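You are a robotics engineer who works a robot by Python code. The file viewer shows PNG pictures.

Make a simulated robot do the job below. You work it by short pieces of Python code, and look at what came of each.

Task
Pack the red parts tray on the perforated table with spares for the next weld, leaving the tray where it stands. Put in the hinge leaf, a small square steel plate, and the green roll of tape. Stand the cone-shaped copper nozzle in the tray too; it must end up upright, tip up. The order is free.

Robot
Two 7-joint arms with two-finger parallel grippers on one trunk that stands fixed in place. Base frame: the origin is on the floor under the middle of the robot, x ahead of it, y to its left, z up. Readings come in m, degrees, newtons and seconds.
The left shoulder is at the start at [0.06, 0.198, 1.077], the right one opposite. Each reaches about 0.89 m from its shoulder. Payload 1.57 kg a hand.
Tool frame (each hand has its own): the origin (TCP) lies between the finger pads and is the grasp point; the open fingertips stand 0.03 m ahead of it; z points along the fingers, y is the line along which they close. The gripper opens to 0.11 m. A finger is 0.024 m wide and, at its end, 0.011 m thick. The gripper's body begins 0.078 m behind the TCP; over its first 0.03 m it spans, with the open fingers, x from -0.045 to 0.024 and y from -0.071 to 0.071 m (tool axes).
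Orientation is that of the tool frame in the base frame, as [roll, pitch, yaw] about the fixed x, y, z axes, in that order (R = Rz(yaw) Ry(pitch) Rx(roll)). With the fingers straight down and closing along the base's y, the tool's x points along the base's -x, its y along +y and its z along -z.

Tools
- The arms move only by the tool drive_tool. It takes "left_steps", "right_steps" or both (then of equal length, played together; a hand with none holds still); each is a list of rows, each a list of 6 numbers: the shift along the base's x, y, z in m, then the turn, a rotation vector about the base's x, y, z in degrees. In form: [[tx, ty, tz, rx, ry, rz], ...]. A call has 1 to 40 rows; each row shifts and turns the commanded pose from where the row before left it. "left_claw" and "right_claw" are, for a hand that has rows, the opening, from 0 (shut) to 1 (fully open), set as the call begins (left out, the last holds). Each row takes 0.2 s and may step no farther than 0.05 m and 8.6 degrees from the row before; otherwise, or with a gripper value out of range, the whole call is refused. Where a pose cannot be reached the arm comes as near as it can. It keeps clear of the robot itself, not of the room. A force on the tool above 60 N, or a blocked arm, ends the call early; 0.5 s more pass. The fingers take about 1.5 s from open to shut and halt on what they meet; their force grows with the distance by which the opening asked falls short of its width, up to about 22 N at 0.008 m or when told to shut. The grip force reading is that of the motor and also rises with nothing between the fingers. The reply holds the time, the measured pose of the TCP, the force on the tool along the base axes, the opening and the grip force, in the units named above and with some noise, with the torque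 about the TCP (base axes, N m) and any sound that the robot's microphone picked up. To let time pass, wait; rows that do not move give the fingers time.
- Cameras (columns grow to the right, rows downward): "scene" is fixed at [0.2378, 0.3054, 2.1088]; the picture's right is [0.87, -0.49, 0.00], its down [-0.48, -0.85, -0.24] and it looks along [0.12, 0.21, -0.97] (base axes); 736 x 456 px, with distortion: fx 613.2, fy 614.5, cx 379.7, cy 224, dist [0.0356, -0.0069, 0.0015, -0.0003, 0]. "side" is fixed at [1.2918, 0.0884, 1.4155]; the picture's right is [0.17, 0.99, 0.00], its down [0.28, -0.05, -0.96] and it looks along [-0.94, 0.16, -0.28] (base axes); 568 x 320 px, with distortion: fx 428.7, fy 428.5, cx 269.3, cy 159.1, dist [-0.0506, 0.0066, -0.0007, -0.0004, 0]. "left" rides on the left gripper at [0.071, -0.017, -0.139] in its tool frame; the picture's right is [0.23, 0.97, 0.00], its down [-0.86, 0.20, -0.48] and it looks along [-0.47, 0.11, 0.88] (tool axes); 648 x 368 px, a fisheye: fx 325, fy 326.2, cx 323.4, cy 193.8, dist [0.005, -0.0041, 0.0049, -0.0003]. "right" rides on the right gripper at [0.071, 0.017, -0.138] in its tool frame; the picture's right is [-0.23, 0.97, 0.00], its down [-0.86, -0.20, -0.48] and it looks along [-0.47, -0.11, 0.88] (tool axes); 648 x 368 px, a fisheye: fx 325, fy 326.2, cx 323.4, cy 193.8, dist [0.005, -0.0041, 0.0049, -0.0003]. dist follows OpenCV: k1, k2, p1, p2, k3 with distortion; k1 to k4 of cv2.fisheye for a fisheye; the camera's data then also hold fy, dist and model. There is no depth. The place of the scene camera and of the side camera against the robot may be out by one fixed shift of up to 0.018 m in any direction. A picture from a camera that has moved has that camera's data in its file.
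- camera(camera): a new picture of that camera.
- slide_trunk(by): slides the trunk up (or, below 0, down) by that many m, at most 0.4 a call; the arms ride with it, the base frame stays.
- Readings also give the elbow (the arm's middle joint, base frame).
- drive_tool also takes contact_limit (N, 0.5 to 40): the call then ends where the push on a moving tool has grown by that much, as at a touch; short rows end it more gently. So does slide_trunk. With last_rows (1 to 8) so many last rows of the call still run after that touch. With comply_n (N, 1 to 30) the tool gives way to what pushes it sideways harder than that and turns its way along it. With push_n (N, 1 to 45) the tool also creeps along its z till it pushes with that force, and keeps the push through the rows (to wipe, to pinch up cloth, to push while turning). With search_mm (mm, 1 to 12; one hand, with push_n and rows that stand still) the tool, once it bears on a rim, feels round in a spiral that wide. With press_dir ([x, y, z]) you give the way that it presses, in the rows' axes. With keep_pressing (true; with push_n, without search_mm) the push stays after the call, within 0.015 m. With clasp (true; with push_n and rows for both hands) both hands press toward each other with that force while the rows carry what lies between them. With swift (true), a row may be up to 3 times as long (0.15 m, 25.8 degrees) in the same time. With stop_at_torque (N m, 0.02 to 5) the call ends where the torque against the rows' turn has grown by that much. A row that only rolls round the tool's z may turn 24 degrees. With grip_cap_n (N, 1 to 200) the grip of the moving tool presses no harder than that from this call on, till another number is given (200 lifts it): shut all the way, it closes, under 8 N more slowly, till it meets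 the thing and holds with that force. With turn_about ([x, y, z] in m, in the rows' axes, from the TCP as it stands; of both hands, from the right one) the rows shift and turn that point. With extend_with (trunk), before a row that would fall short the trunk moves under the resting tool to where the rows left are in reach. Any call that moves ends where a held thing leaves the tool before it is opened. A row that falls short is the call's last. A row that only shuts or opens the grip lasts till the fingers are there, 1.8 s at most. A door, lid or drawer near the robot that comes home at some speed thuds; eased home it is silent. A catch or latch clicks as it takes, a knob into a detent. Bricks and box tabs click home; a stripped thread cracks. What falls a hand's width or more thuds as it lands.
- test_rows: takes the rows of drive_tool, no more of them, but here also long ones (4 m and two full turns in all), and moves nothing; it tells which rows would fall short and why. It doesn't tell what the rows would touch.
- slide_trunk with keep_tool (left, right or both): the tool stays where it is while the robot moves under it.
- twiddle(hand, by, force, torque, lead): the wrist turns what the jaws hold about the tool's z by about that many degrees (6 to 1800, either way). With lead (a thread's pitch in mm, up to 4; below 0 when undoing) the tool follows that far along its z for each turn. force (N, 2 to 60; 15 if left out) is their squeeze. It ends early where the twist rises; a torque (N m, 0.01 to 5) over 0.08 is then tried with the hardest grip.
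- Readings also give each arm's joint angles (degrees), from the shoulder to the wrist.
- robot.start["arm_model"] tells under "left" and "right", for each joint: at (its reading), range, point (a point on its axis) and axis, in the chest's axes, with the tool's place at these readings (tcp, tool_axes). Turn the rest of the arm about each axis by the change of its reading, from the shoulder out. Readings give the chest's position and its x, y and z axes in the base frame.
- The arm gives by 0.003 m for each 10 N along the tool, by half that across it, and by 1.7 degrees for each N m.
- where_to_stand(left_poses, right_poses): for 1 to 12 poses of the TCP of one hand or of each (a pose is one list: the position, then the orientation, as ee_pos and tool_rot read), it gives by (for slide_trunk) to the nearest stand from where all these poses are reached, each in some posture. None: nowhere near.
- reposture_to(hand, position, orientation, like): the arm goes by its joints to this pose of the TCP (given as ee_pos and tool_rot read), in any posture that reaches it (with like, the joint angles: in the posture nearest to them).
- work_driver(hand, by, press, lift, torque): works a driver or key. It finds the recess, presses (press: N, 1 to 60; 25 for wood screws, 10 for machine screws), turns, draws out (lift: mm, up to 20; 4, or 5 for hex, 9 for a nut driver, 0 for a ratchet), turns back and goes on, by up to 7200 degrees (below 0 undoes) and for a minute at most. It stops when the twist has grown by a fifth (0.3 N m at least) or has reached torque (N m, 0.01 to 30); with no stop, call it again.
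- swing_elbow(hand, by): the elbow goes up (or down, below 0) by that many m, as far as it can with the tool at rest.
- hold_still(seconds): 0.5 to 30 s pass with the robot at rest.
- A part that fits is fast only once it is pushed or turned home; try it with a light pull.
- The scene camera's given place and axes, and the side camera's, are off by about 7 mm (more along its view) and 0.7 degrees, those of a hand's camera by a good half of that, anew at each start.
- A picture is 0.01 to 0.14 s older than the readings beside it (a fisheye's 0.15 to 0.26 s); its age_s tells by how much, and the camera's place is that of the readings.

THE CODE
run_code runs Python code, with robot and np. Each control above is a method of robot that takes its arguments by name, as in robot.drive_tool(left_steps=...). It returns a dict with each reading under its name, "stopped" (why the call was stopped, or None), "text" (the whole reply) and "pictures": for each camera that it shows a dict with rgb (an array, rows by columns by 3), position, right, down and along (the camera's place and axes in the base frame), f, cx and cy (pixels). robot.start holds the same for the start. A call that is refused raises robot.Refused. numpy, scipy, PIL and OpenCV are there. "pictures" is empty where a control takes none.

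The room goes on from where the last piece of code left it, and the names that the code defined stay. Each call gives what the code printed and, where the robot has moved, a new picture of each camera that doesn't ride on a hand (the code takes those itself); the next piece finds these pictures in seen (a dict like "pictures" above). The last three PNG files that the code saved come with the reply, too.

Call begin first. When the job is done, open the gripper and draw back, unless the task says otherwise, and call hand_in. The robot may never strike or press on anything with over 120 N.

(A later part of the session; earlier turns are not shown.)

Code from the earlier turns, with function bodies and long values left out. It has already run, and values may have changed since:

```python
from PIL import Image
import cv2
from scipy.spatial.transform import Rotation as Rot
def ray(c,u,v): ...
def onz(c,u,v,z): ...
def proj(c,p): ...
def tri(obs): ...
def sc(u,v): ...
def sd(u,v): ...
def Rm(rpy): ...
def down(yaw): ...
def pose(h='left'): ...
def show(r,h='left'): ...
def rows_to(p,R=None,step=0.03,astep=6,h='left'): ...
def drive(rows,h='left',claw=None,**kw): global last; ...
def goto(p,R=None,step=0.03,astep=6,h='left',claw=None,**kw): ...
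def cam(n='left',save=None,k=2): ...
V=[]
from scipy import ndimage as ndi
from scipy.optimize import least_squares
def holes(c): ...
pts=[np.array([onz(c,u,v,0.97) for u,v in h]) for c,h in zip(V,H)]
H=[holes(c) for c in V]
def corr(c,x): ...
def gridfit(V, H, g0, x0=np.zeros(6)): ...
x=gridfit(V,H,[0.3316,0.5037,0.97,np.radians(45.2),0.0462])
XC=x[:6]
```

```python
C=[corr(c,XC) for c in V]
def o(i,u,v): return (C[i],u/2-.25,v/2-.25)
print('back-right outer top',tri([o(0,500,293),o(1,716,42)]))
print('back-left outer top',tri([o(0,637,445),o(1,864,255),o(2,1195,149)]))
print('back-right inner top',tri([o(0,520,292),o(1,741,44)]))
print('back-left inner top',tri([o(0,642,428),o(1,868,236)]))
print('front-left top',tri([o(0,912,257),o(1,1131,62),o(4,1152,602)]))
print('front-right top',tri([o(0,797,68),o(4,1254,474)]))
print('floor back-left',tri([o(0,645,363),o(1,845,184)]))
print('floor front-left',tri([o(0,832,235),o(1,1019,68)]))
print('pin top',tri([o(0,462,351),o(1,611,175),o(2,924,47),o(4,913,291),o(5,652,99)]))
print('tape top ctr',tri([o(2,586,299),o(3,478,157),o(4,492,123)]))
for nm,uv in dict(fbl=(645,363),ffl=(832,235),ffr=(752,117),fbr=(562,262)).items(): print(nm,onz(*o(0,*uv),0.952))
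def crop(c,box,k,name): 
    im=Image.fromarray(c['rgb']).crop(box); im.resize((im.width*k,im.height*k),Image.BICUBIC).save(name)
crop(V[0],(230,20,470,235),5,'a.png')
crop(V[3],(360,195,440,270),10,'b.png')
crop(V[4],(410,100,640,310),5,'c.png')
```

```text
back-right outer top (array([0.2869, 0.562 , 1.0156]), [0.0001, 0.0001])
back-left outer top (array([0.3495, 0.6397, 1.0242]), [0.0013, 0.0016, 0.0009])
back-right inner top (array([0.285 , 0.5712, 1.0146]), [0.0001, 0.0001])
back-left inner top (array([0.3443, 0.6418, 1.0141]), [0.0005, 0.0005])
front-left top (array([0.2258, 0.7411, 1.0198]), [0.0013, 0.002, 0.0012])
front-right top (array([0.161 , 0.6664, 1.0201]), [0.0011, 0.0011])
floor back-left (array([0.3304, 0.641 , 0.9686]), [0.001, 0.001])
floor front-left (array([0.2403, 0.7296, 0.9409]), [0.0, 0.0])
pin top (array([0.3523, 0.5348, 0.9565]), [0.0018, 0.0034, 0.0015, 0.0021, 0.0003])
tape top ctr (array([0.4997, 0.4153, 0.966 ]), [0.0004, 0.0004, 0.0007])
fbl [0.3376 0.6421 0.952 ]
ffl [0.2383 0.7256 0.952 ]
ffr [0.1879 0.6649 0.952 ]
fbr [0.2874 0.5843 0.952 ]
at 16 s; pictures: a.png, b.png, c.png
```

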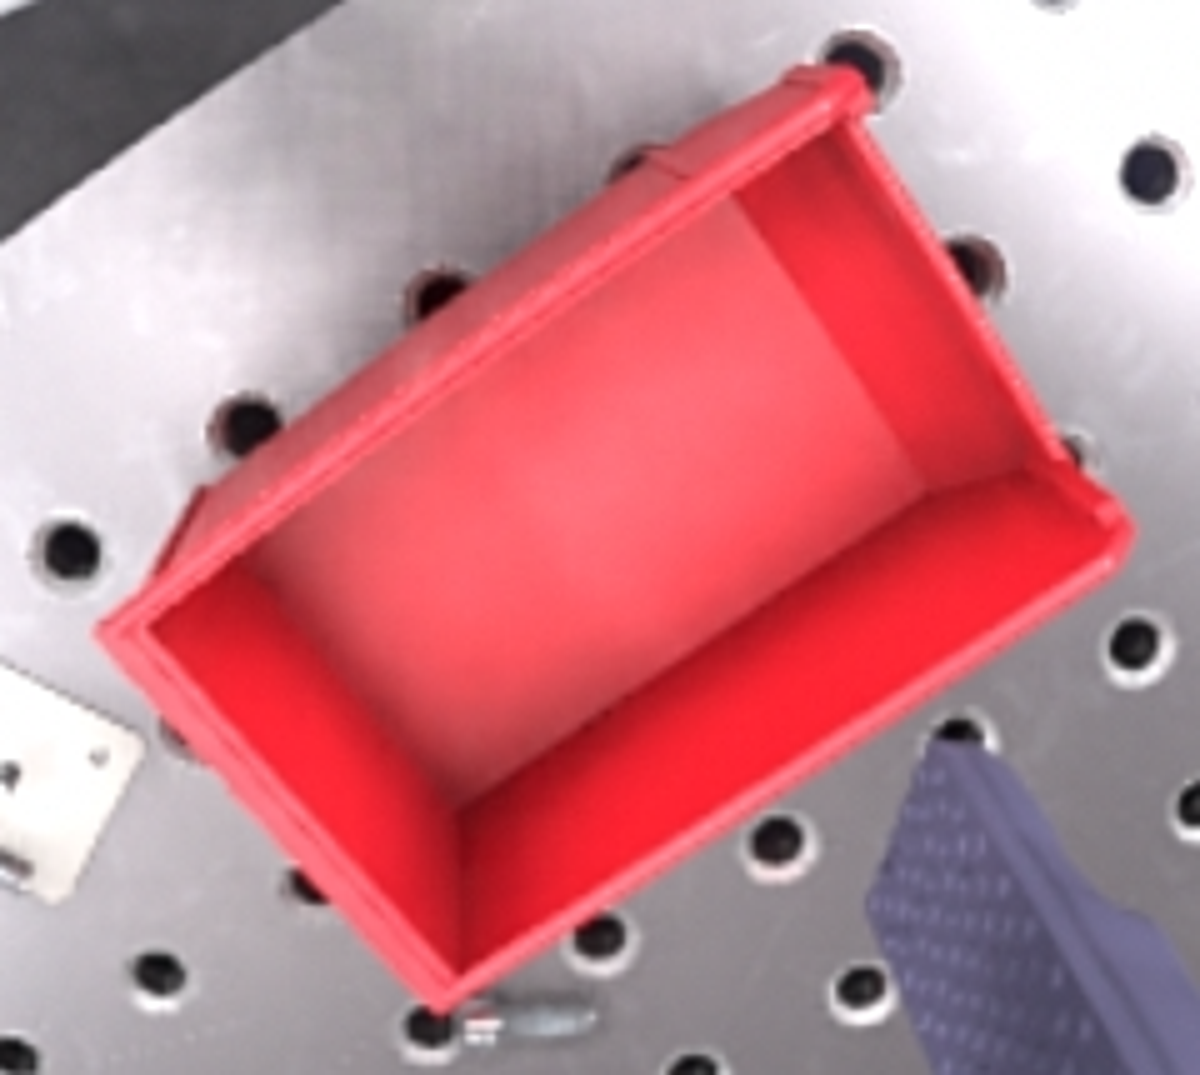

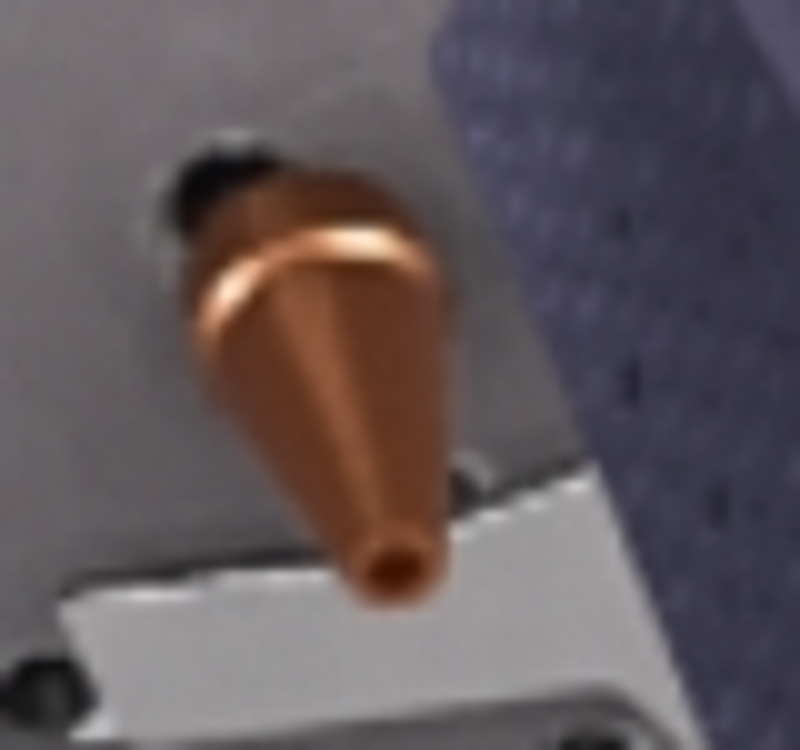

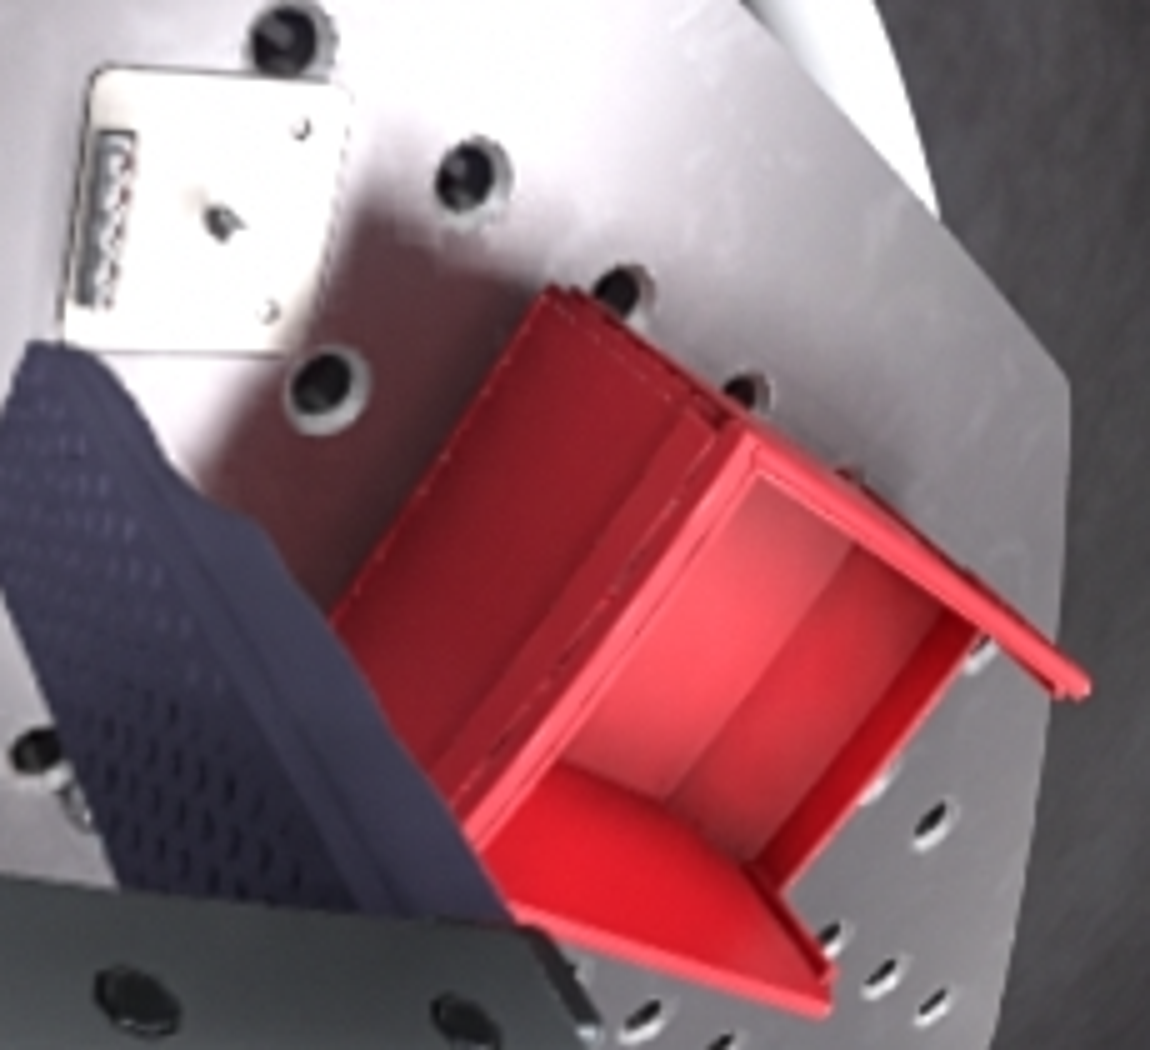

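```python
goto([0.438,0.5074,1.01],down(-20),claw=0.0)
r=drive([[0,0,0,0,0,0]]*4)
Cc=cam('left','a.png')
r=drive([[0,0,-0.003,0,0,0]]*15,contact_limit=3)
print(r['text'])
```

```text
t 18.1 stop None pos [0.4387, 0.5078, 1.0088] rot [179.7, 0.1, 160.3] F [0.3, -0.1, 0.2] T [-0.01, 0.05, -0.01] w 0.0036 g 0.0 q [-0.9, 19.8, -42.5, 91.2, -2.8, 60.8, -57.1]
t 19.0 stop None pos [0.4389, 0.5078, 1.0089] rot [179.7, 0.1, 160.2] F [-0.6, 1.1, 0.0] T [-0.02, 0.02, -0.02] w 0.0 g 17.5 q [-0.9, 19.8, -42.5, 91.2, -2.8, 60.9, -57.2]
t 21.9 stop stopped in row 12 (left hand): the force on the tool changed by as much as was asked; the commanded pose now lies on the row's line, as far along as the tool got pos [0.4366, 0.5084, 0.9816] rot [179.7, 0.1, 160.2] F [0.3, -0.2, 0.3] T [-0.01, -0.02, -0.02] w 0.0 g 17.0 q [1.3, 22.1, -41.6, 93.1, -1.3, 56.7, -58.4]
time: 21.9
left_ee_pos: [0.4366, 0.5084, 0.9816]
left_tool_rot: [179.7, 0.1, 160.2]
left_contact_force: [0.3, -0.2, 0.3]
left_ft_torque: [-0.01, -0.02, -0.02]
left_gripper_width: 0.0
left_grasp_force: 17.0
left_joint angles: [1.3, 22.1, -41.6, 93.1, -1.3, 56.7, -58.4]
left_elbow: [0.198, 0.3168, 1.379]
right_ee_pos: [0.4333, -0.1974, 1.1359]
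right_tool_rot: [-180.0, -0.1, -180.0]
right_contact_force: [0.6, 0.1, -0.2]
right_ft_torque: [0.0, 0.05, 0.04]
right_gripper_width: 0.1103
right_grasp_force: 0.1
right_joint angles: [-14.4, 3.0, -1.3, 104.9, -19.9, 77.6, 18.3]
right_elbow: [0.1112, -0.2935, 1.4177]
left joints allow a turn about the tool's z of: [120.0, -270.0]
trunk travel left (down, up): [-0.575, 0.015]
chest position: [0.0015, -0.0002, 1.1262]
chest axes: [[1.0, 0.0, -0.0014], [0.0, 1.0, -0.0005], [0.0014, 0.0005, 1.0]]
stopped in row 12 (left hand): the force on the tool changed by as much as was asked; the commanded pose now lies on the row's line, as far along as the tool got
at 22 s; pictures: scene, side, a.png
```

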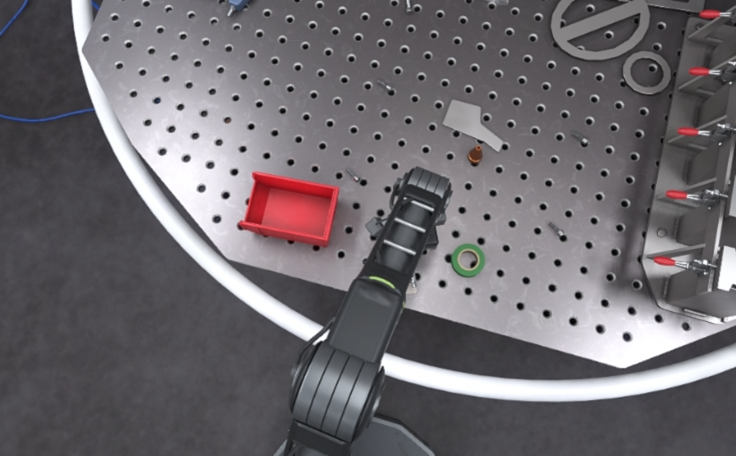

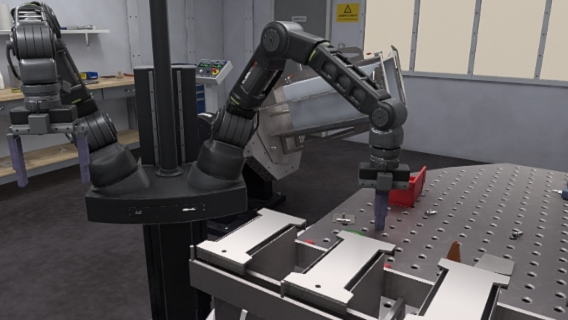

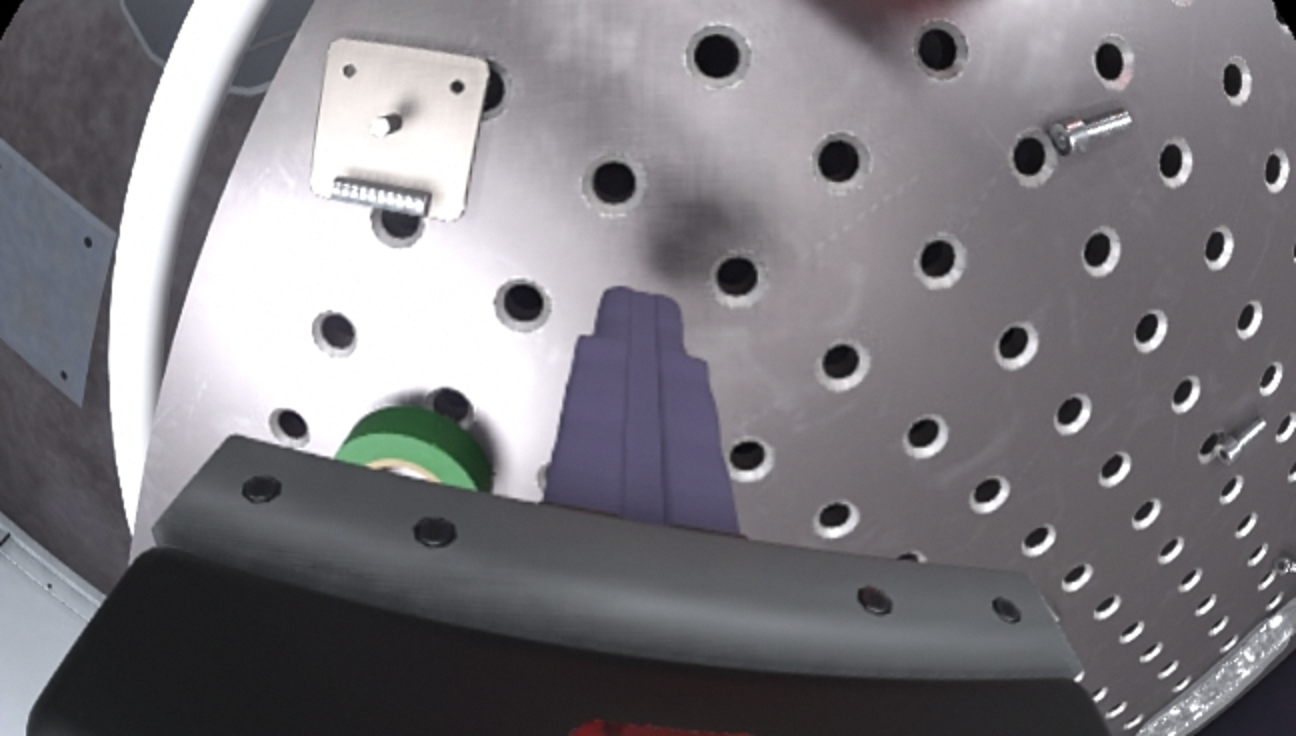

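```python
goto([0.437,0.508,1.03],None)
goto([0.40,0.44,1.04],down(-20),claw=0.8)
last=robot.hold_still(seconds=1.0)
W=[cam('left','a.png')]
goto([0.37,0.47,1.04],down(25))
last=robot.hold_still(seconds=0.6)
W.append(cam('left','b.png'))
```

```text
t 22.7 stop None pos [0.4374, 0.506, 1.0302] rot [179.6, 0.1, 160.1] F [0.6, -0.3, 0.4] T [0.03, -0.02, 0.02] w 0.0 g 17.3 q [-1.7, 17.9, -42.1, 89.9, -4.4, 63.7, -56.1]
t 23.9 stop None pos [0.4017, 0.4399, 1.0378] rot [-179.6, 0.0, 160.1] F [0.7, -0.4, 0.9] T [-0.02, 0.04, 0.01] w 0.071 g 0.9 q [-12.5, 4.6, -41.3, 105.6, -16.1, 62.2, -42.0]
t 27.1 stop None pos [0.3676, 0.4712, 1.0413] rot [180.0, 0.1, -154.9] F [0.5, 0.0, -0.4] T [0.01, 0.0, 0.02] w 0.0884 g 0.0 q [-10.7, 0.0, -43.9, 107.4, -18.8, 62.5, -1.0]
at 28 s; pictures: scene, side, a.png, b.png
```

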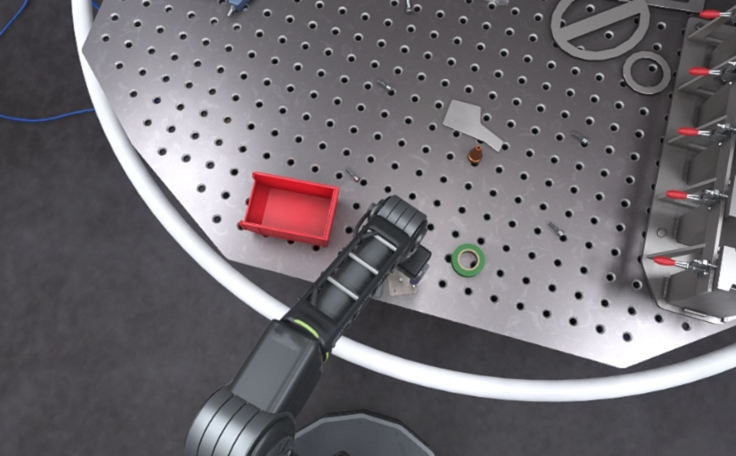

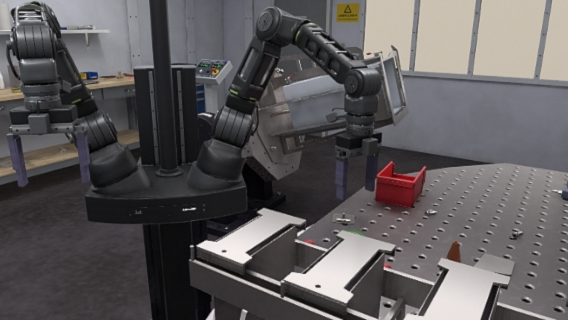

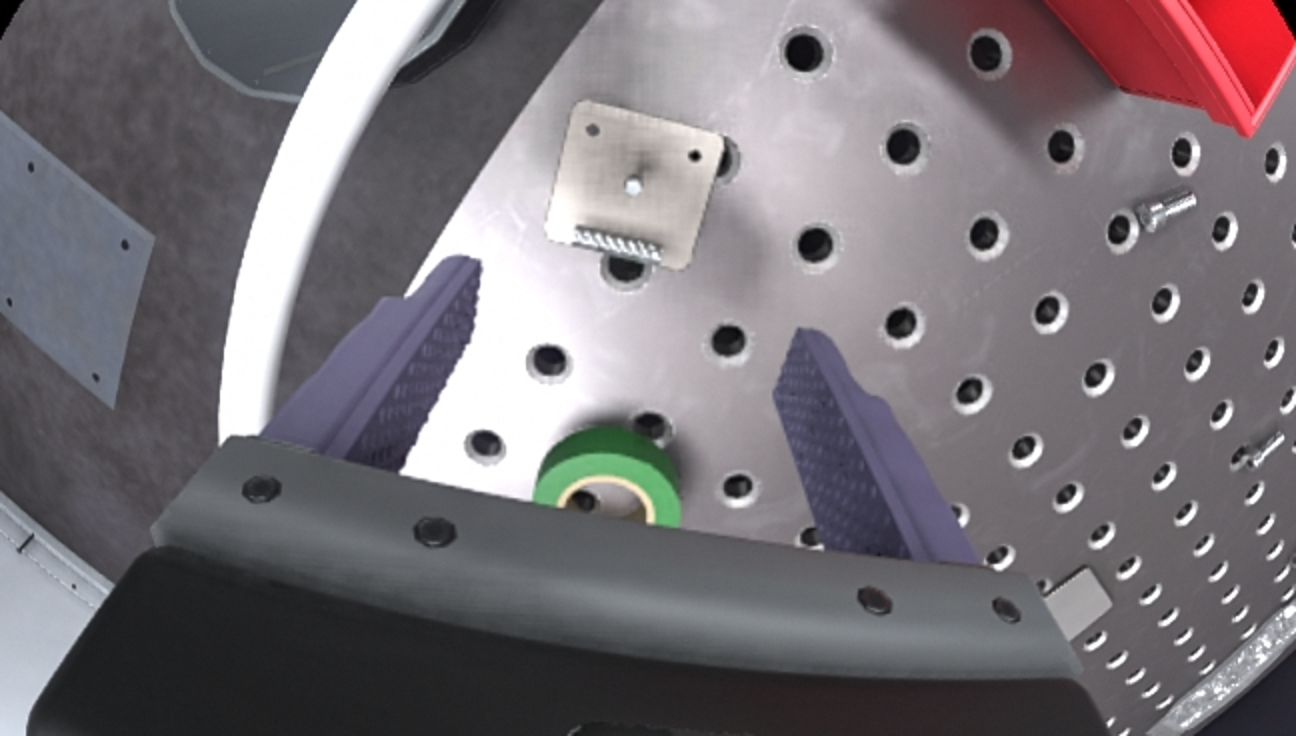

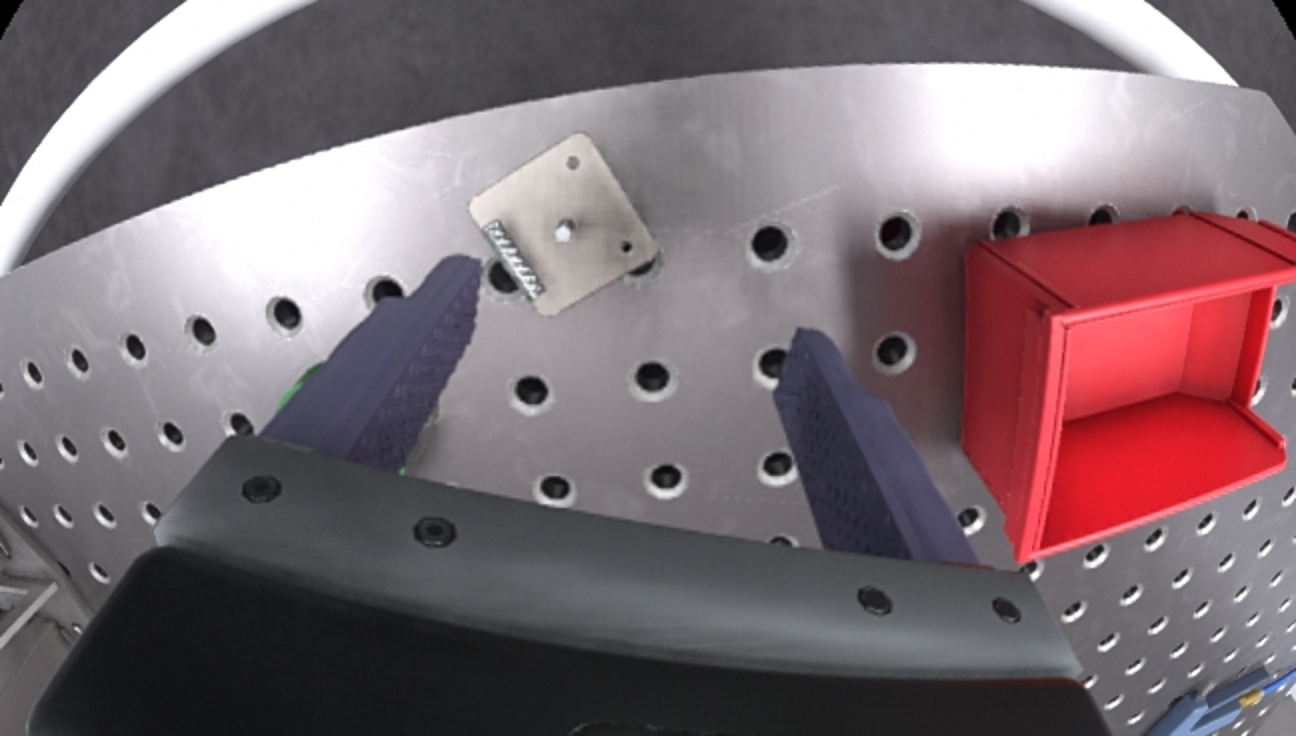

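```python
def holes(c,amax=500):
    g=c['rgb'].astype(float).max(2)
    bg=cv2.medianBlur(c['rgb'].max(2),41).astype(float)
    m=(g<0.45*bg)&(bg>90)
    lab,n=ndi.label(m);out=[]
    for i,s in enumerate(ndi.find_objects(lab)):
        mm=lab[s]==i+1;a=mm.sum()
        if a<45 or a>amax: continue
        ys,xs=np.nonzero(mm);ys=ys+s[0].start;xs=xs+s[1].start
        if ys.min()<2 or xs.min()<2: continue
        ev=np.linalg.eigvalsh(np.cov(xs,ys))
        if ev[0]/ev[1]<0.6 or a/(4*np.pi*np.sqrt(ev.prod()))<0.95: continue
        out.append((xs.mean(),ys.mean()))
    return np.array(out)
VV=V[2:]+[Cc]+W
x=gridfit(VV,[holes(c) for c in VV],x[6:],XC)
print(np.degrees(x[:3]),x[3:6],x[6:],np.degrees(x[9]))
XC=x[:6];G=x[6:]
def gp(ij,g=None):
    g=G if g is None else g
    a=g[3];M=np.array([[np.cos(a),np.sin(a)],[-np.sin(a),np.cos(a)]])*g[4]
    return np.c_[ij@M+g[:2],np.full(len(ij),g[2])]
def refine(c,verbose=True):
    c=corr(c,XC);h=holes(c)
    a=G[3];M=np.array([[np.cos(a),np.sin(a)],[-np.sin(a),np.cos(a)]])*G[4]
    p=np.array([onz(c,u,v,G[2]) for u,v in h]);f=(p[:,:2]-G[:2])@np.linalg.inv(M);ij=np.round(f)
    ok=(np.abs(f-ij).max(1)<0.12)&(np.linalg.norm(p[:,:2]-c['position'][:2],axis=1)<0.25)
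    s=least_squares(lambda y:np.r_[(proj(corr(c,y),gp(ij[ok]))-h[ok]).ravel(),y[:3]/0.003*.5,y[3:]/0.001*.5],np.zeros(6),loss='soft_l1',x_scale=0.01)
    if verbose: print('refine n',ok.sum(),np.degrees(s.x[:3]),s.x[3:],np.sqrt(np.mean(s.fun**2)))
    return corr(c,s.x)
C=[refine(c) for c in V+[Cc]+W]
print('stud top',tri([o(6,380,127),o(7,633,185),o(8,564,233)]))
print('hole1',tri([o(6,349,70),o(7,593,129),o(8,573,162)]))
print('hole2',tri([o(6,457,86),o(7,695,155),o(8,626,246)]))
print('back-right outer top',tri([o(0,500,293),o(1,716,42),o(8,1048,313)]))
print('back-left outer top',tri([o(0,637,445),o(1,864,255),o(2,1195,149),o(7,1250,138),o(8,1019,562)]))
print('back-right inner top',tri([o(0,520,292),o(1,741,44),o(8,1065,325),o(4,1126,389)]))
print('back-left inner top',tri([o(0,642,428),o(1,868,236),o(8,1040,543)]))
print('floor front-left',tri([o(0,832,235),o(1,1019,68),o(8,1180,392),o(4,1087,521)]))
print('ramp top-left',tri([o(0,872,226),o(1,1068,50),o(8,1229,401),o(4,1121,545)]))
def ortho(c,ctr,z,half=0.05,res=0.0001,ang=0):
    n=int(2*half/res);s=(np.arange(n)-n/2+.5)*res
    a=np.radians(ang);e1=np.array([np.cos(a),np.sin(a)]);e2=np.array([-np.sin(a),np.cos(a)])
    U,Vv=np.meshgrid(s,-s);XY=np.array(ctr[:2])+U[...,None]*e1+Vv[...,None]*e2
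    q=proj(c,np.c_[XY.reshape(-1,2),np.full(n*n,z)]).reshape(n,n,2).astype(np.float32)
    im=cv2.remap(c['rgb'],q[...,0],q[...,1],cv2.INTER_CUBIC)
    im=im.copy()
    for k in range(-int(half/0.01),int(half/0.01)+1):
        t=int(n/2+k*0.01/res)
        for j in range(-int(half/0.01),int(half/0.01)+1):
            cv2.circle(im,(t,int(n/2+j*0.01/res)),4 if (k==0 and j==0) else 1,(0,255,255) if (k%5 or j%5) else (0,0,255),-1)
    return im
lc=tri([o(6,380,127),o(7,633,185),o(8,564,233)])[0]
Image.fromarray(np.hstack([ortho(C[i],lc,0.953,0.04,0.00015) for i in (6,7,8)])).save('a.png')
Image.fromarray(np.hstack([ortho(C[i],[0.4997,0.4153],0.968,0.04,0.00015) for i in (2,3,4)])).save('b.png')
```

```text
n [15, 24, 14, 15, 11, 10, 5] rms 0.505025481252548
[0.1239 0.2232]
[-0.1066 -0.0725]
[-0.4146 -0.0369]
[-0.2732  0.4113]
[ 0.3167 -0.4208]
[0.1495 0.0213]
[ 1.6947 -0.343 ]
[-0.5925  0.0846  0.2511] [ 0.0032 -0.0011 -0.0004] [0.3312 0.5069 0.9476 0.7863 0.0501] 45.05313654322853
refine n 10 [ 0.2457  0.0694 -0.0739] [ 0.0004 -0.0011  0.0007] 0.3167824915080361
refine n 17 [0.3406 0.1383 0.1126] [ 0.0009 -0.0012 -0.0014] 0.2622004893467552
refine n 15 [0.0607 0.1055 0.034 ] [-0.0005  0.0004  0.0008] 0.31007231611066305
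refine n 24 [0.0862 0.0411 0.029 ] [-0.0004  0.0003  0.0003] 0.2513799182400958
refine n 14 [ 0.0495  0.0343 -0.0581] [-0.0005  0.      0.0005] 0.308628942987278
refine n 15 [0.0297 0.0082 0.0433] [-0.0003  0.0004  0.0006] 0.16730058100909892
refine n 11 [ 0.1039  0.0583 -0.0124] [-0.0001  0.0002 -0.0004] 0.1886506111642826
refine n 10 [0.0269 0.0621 0.0418] [-0.0004  0.0003 -0.0008] 0.249706855458988
refine n 5 [0.0528 0.1031 0.0942] [ 0.0009 -0.0002  0.0009] 0.3210139874229228
stud top (array([0.3703, 0.4436, 0.9637]), [0.0005, 0.0004, 0.0001])
hole1 (array([0.3508, 0.4319, 0.9516]), [0.0002, 0.0001, 0.0001])
hole2 (array([0.3641, 0.4654, 0.952 ]), [0.0, 0.0001, 0.0001])
back-right outer top (array([0.2825, 0.5622, 1.0221]), [0.0008, 0.0004, 0.0005])
back-left outer top (array([0.347 , 0.6405, 1.0246]), [0.0002, 0.0004, 0.0001, 0.0005, 0.0002])
back-right inner top (array([0.2796, 0.5705, 1.0246]), [0.0016, 0.0013, 0.0018, 0.0025])
back-left inner top (array([0.3373, 0.6404, 1.0244]), [0.0004, 0.0015, 0.0012])
floor front-left (array([0.2374, 0.7238, 0.9562]), [0.0015, 0.0021, 0.0008, 0.0009])
ramp top-left (array([0.2212, 0.7349, 0.9776]), [0.0013, 0.0011, 0.0006, 0.0016])
at 28 s; pictures: a.png, b.png
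```

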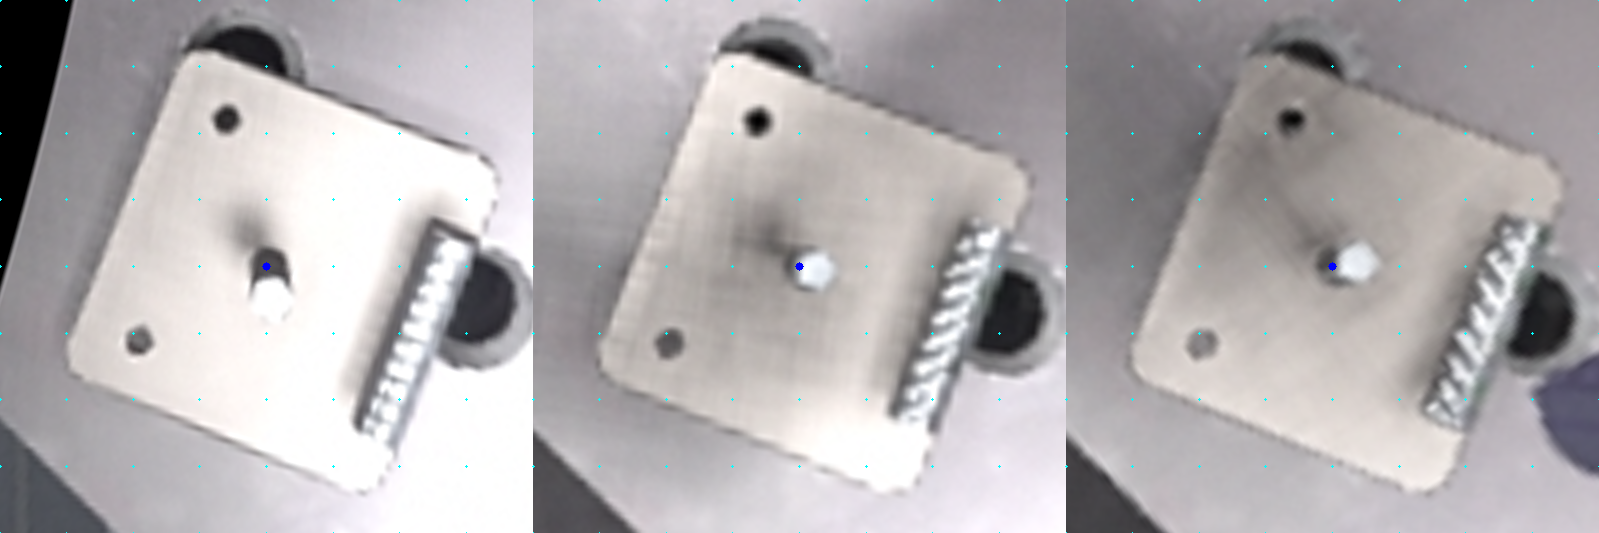

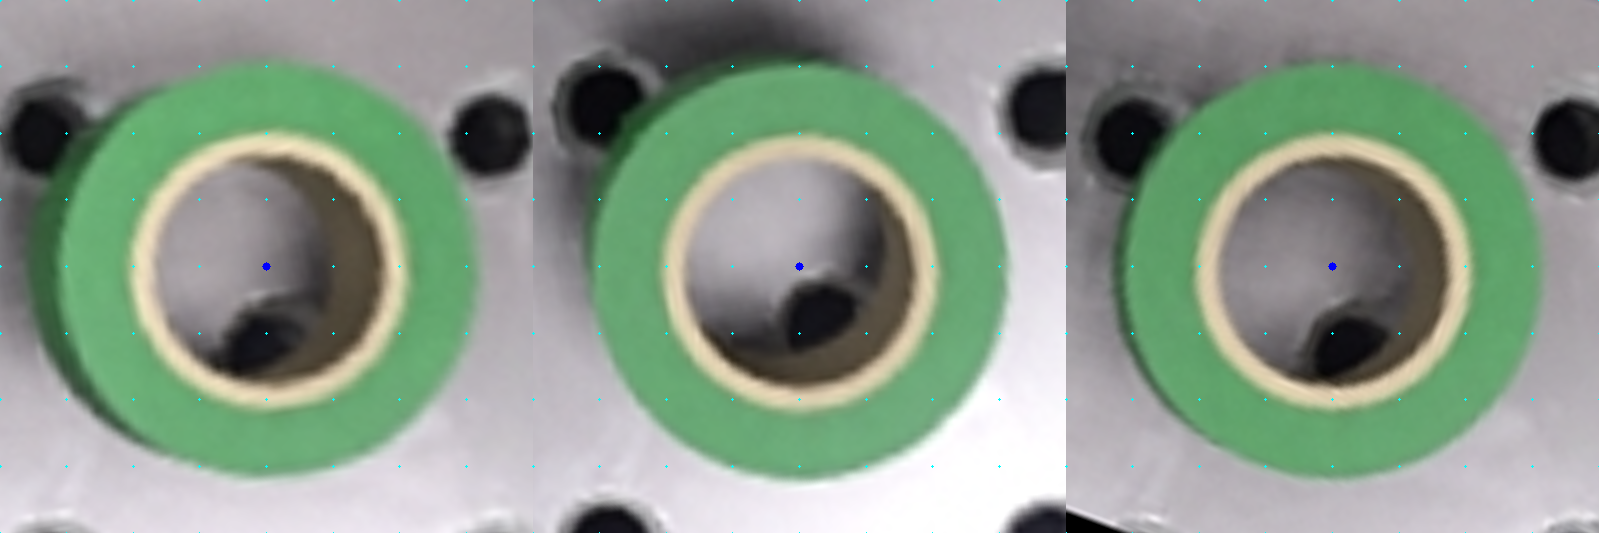

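```python
tc=np.array([0.257,0.649])
Image.fromarray(np.hstack([ortho(C[0],tc,1.0245,0.1,0.00025,-39.5),ortho(C[0],tc,0.954,0.1,0.00025,-39.5)])).save('a.png')
def tilt(yaw,t,az=None):
    # fingers lean by t degrees toward azimuth az (default: the yaw direction)
    az=yaw if az is None else az
    ax=np.array([np.sin(np.radians(az)),-np.cos(np.radians(az)),0])
    return Rot.from_rotvec(ax*np.radians(t))*down(yaw)
print(tilt(35,15).apply([0,0,1]))
def eul(R): return list(map(float,R.as_euler('xyz',degrees=True)))
for t in (5,10,15,20,25):
    for z in (0.985,1.06):
        print(t,z,robot.where_to_stand(left_poses=[[0.62,0.58,z]+eul(tilt(35,t))])['text'])
```

```text
[ 0.212   0.1485 -0.9659]
5 0.985 by: None
5 1.06 by: None
10 0.985 by: None
10 1.06 by: None
15 0.985 by: None
15 1.06 by: None
20 0.985 by: 0.0
20 1.06 by: None
25 0.985 by: 0.0
25 1.06 by: 0.0
at 28 s; pictures: scene, side, a.png
```

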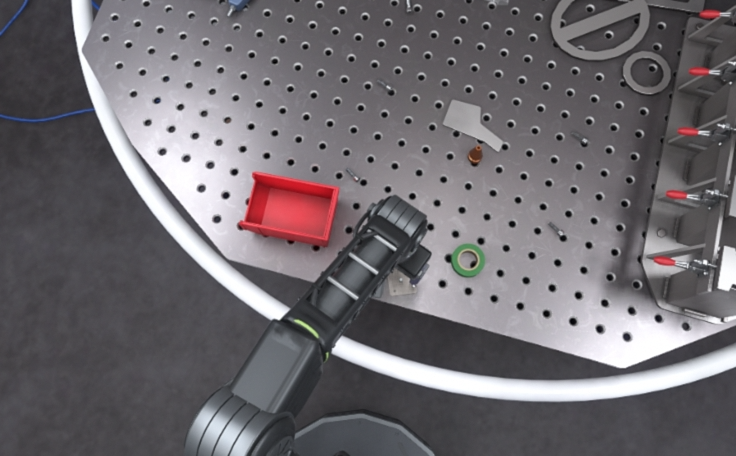

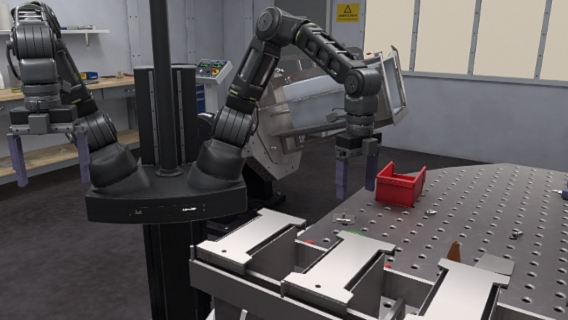

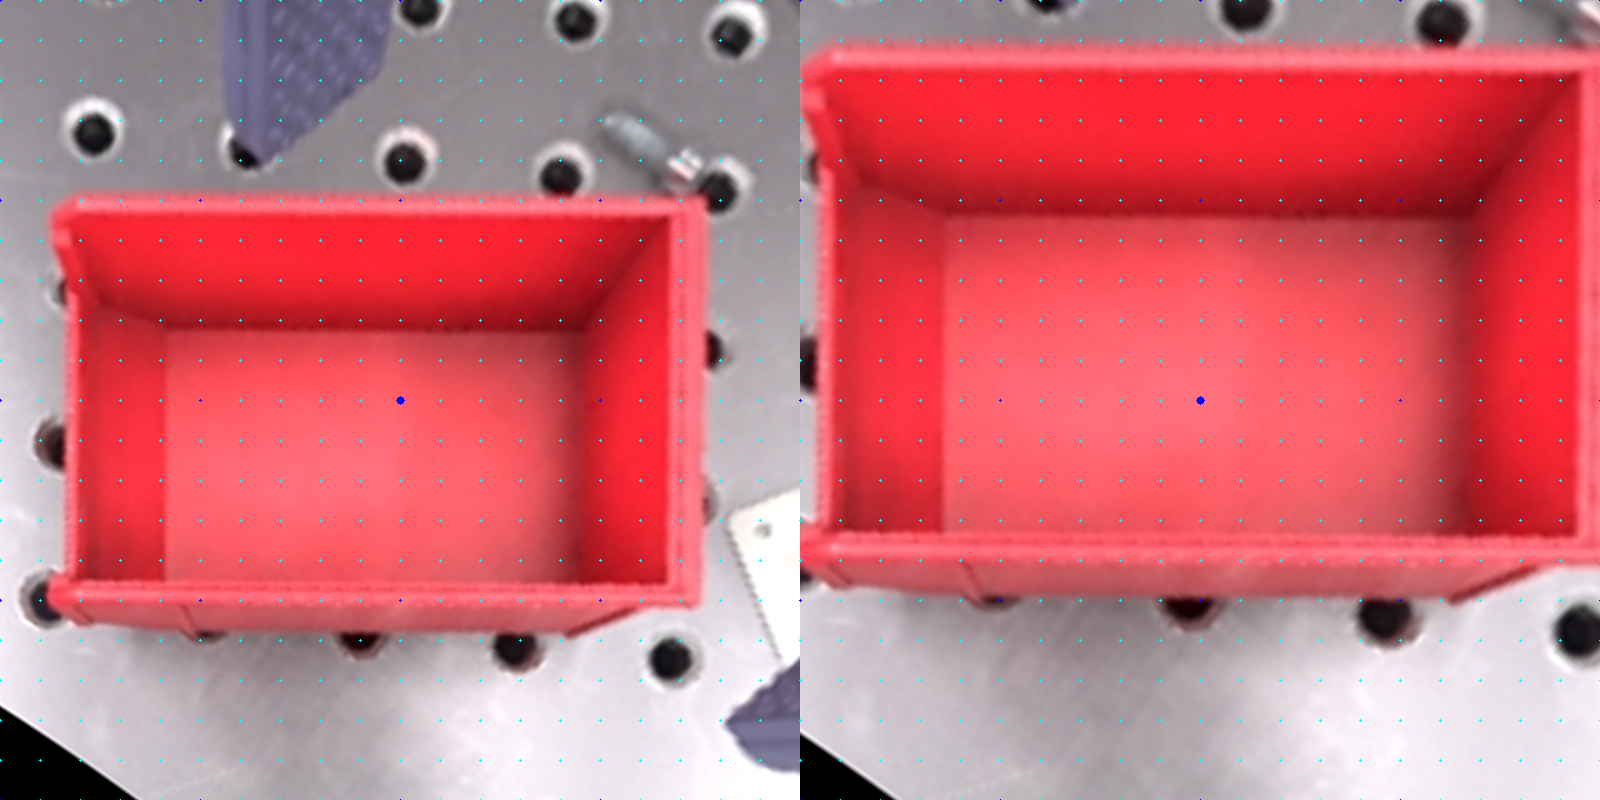

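```python
ea=np.array([np.cos(np.radians(-39.5)),np.sin(np.radians(-39.5))]);eb=np.array([-ea[1],ea[0]])
def T(a,b,z): return np.r_[tc+a*ea+b*eb,z]
def toT(p): d=np.array(p)[:2]-tc; return np.array([d@ea,d@eb,p[2]])
def still(s=0.6,pr=False):
    global last
    last=robot.hold_still(seconds=s)
    if pr: show(last)
    return last
def settle(p,R,n=2,tol=0.0007):
    for i in range(n):
        p0,R0=pose()
        if np.linalg.norm(np.array(p)-p0)<tol and (R*R0.inv()).magnitude()<np.radians(0.25): break
        drive(rows_to(p,R,0.01,3)+[[0]*6])
# finger outline from the shut picture
Rt=Rm([179.7,0.1,160.2]);pt=np.array([0.4389,0.5078,1.0089])
for uv in [(600,296),(680,300),(580,337),(707,360),(545,502),(742,535),(640,290)]:
    oo,dd=ray(*o(6,*uv));oo=Rt.inv().apply(oo-pt);dd=Rt.inv().apply(dd)
    print(uv,oo+dd*(0.012-oo[0])/dd[0])
Rl=down(-21.4)
goto([0.3703,0.4436,1.02],Rl,claw=0.03/0.11)
settle([0.3703,0.4436,1.005],Rl)
still()
c=refine(cam('left','a.png'))
Image.fromarray(np.hstack([ortho(c,[0.3703,0.4436],z,0.04,0.00015) for z in (0.952,0.9637)])).save('b.png')
```

```text
(600, 296) [ 0.012  -0.0107  0.022 ]
(680, 300) [0.012  0.0115 0.0316]
(580, 337) [ 0.012  -0.0136 -0.0052]
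(707, 360) [ 0.012   0.0162 -0.0037]
(545, 502) [ 0.012  -0.014  -0.0635]
(742, 535) [ 0.012   0.0167 -0.0634]
(640, 290) [0.012  0.     0.0327]
t 29.6 stop None pos [0.3717, 0.4441, 1.0195] rot [179.7, -0.4, 158.6] F [0.4, 0.1, 0.1] T [0.0, 0.0, 0.0] w 0.0297 g 0.1 q [-11.0, 0.4, -41.5, 112.4, -20.4, 58.4, -42.4]
t 30.2 stop None pos [0.3715, 0.4435, 1.0045] rot [179.9, 0.3, 158.6] F [-1.1, 0.4, 0.4] T [0.02, 0.0, 0.0] w 0.0297 g 0.0 q [-10.2, 1.4, -42.0, 113.9, -19.4, 55.6, -43.4]
t 30.9 stop None pos [0.37, 0.4432, 1.0057] rot [-179.5, 0.0, 158.6] F [0.0, -0.3, -0.6] T [-0.02, -0.02, 0.0] w 0.0297 g 0.1 q [-10.0, 1.7, -42.1, 113.5, -18.7, 56.0, -44.1]
refine n 3 [-0.0005  0.0298  0.0621] [ 0.0004  0.0003 -0.0001] 0.15659391072699635
at 32 s; pictures: scene, side, a.png, b.png
```

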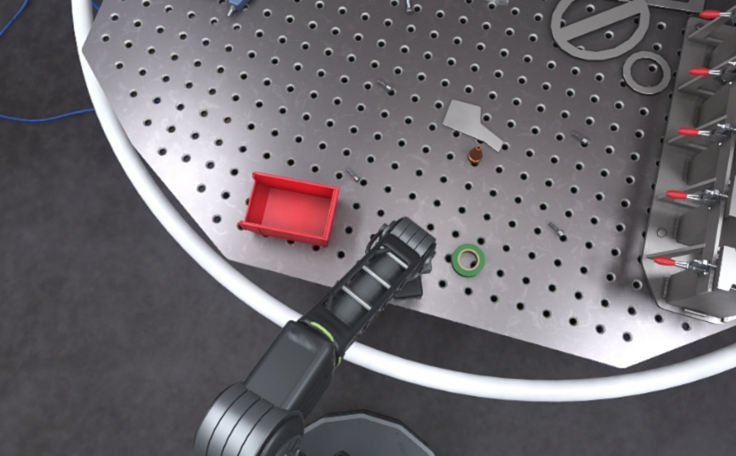

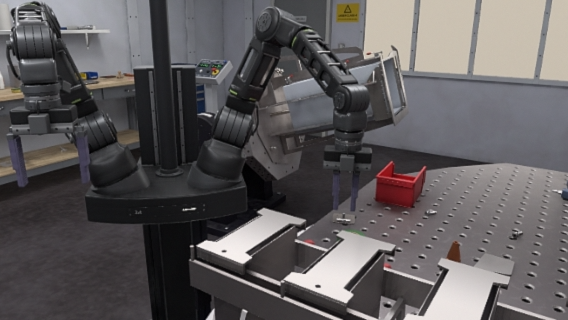

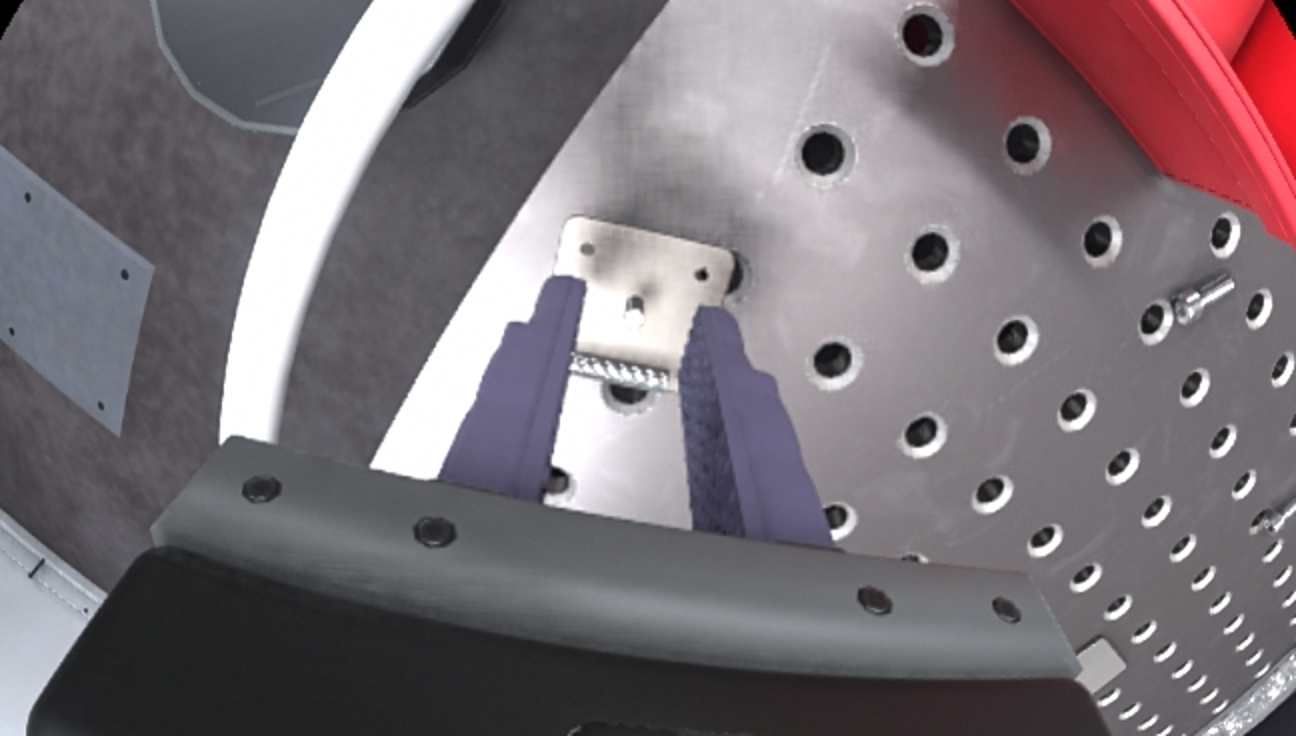

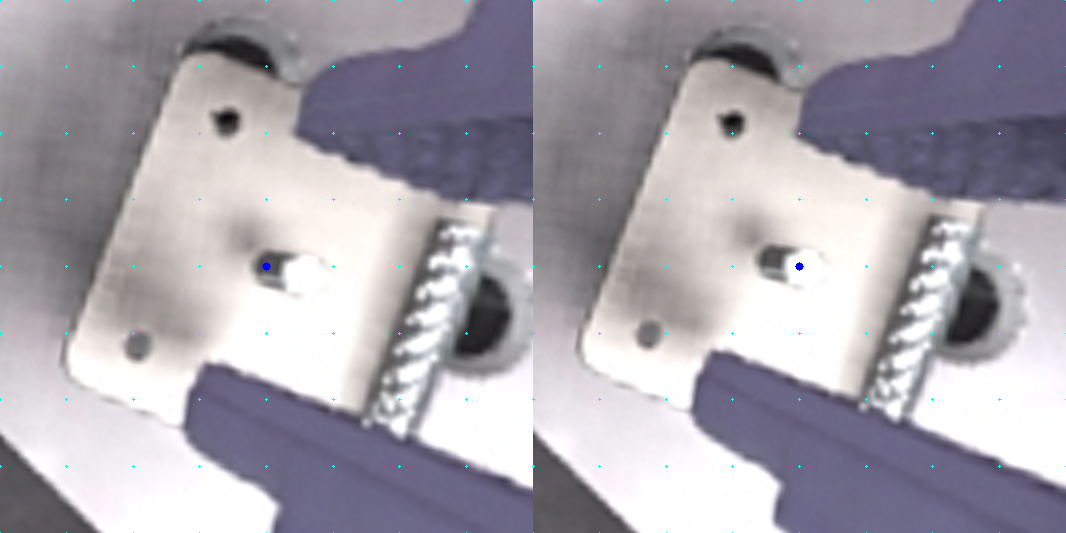

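```python
goto([0.3706,0.4436,0.991],Rl,step=0.005,claw=0.022/0.11)
r=drive([[0,0,-0.0012,0,0,0]]*9,contact_limit=2.5)
still(0.6,True)
```

```text
t 32.5 stop None pos [0.37, 0.4433, 0.9903] rot [-180.0, -0.1, 158.6] F [-0.4, 0.4, 0.9] T [0.02, 0.0, -0.01] w 0.022 g 0.1 q [-9.2, 3.3, -42.4, 114.8, -18.2, 53.0, -44.6]
t 34.8 stop stopped in row 9 (left hand): the force on the tool changed by as much as was asked; the commanded pose now lies on the row's line, as far along as the tool got pos [0.3698, 0.444, 0.9822] rot [-180.0, 0.0, 158.6] F [-0.2, -0.2, 1.1] T [0.0, 0.0, 0.02] w 0.022 g 0.0 q [-8.6, 4.4, -42.6, 115.3, -17.4, 51.4, -45.3]
t 35.4 stop None pos [0.3699, 0.444, 0.9823] rot [-180.0, 0.0, 158.6] F [0.5, 0.1, 0.2] T [0.02, -0.03, -0.01] w 0.022 g 0.0 q [-8.6, 4.4, -42.6, 115.3, -17.4, 51.4, -45.3]
at 35 s; pictures: scene, side
```

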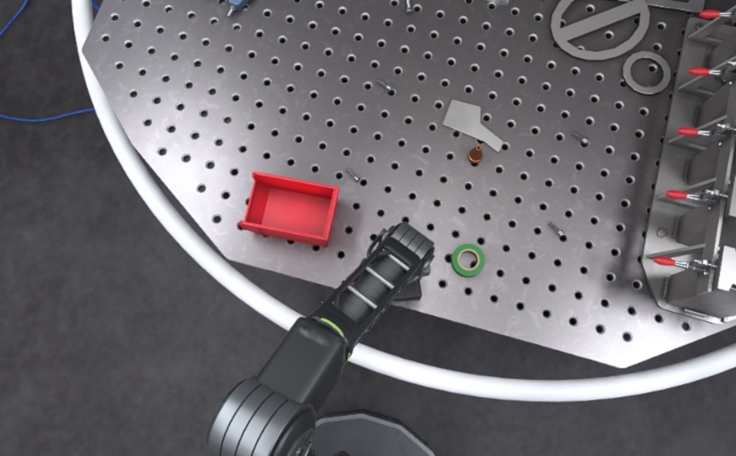

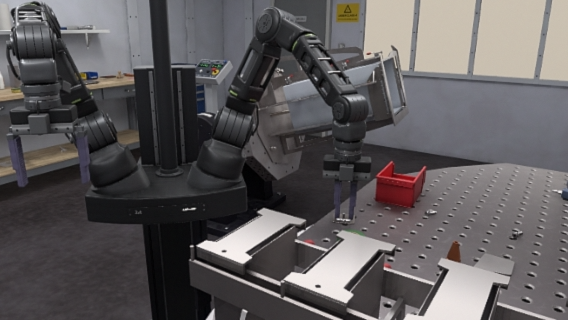

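```python
drive([[0,0,0.0005,0,0,0]])
drive([[0]*6]*4,claw=0.0)
still(0.5,True); zg_leaf=pose()[0].copy()
cam('left','a.png')
drive([[0,0,0.004,0,0,0]]*5)
still(0.8,True)
cl=cam('left','b.png')
```

```text
t 35.9 stop None pos [0.3699, 0.443, 0.9832] rot [-180.0, 0.0, 158.6] F [-0.7, 1.0, -0.3] T [0.0, 0.03, 0.02] w 0.022 g 0.1 q [-8.7, 4.3, -42.5, 115.2, -17.5, 51.6, -45.1]
t 37.7 stop None pos [0.3708, 0.4443, 0.9831] rot [179.8, 0.0, 158.6] F [-0.2, 0.3, -0.1] T [-0.03, 0.0, 0.01] w 0.0047 g 22.2 q [-8.8, 4.1, -42.5, 115.3, -17.9, 51.5, -44.8]
t 38.2 stop None pos [0.3708, 0.4443, 0.9831] rot [179.9, 0.0, 158.6] F [0.8, 0.1, 0.8] T [0.01, -0.01, 0.02] w 0.0047 g 22.8 q [-8.8, 4.1, -42.5, 115.3, -17.9, 51.5, -44.8]
t 39.5 stop None pos [0.3693, 0.443, 1.0049] rot [179.8, 0.1, 158.6] F [0.2, 0.1, -0.5] T [-0.02, 0.02, 0.01] w 0.0047 g 22.7 q [-9.8, 1.5, -41.7, 114.3, -19.7, 55.0, -43.2]
t 40.3 stop None pos [0.3693, 0.443, 1.0044] rot [179.8, 0.0, 158.6] F [0.1, 0.5, -0.6] T [-0.01, 0.0, 0.0] w 0.0047 g 22.2 q [-9.8, 1.6, -41.7, 114.3, -19.7, 55.0, -43.2]
at 40 s; pictures: scene, side, a.png, b.png
```

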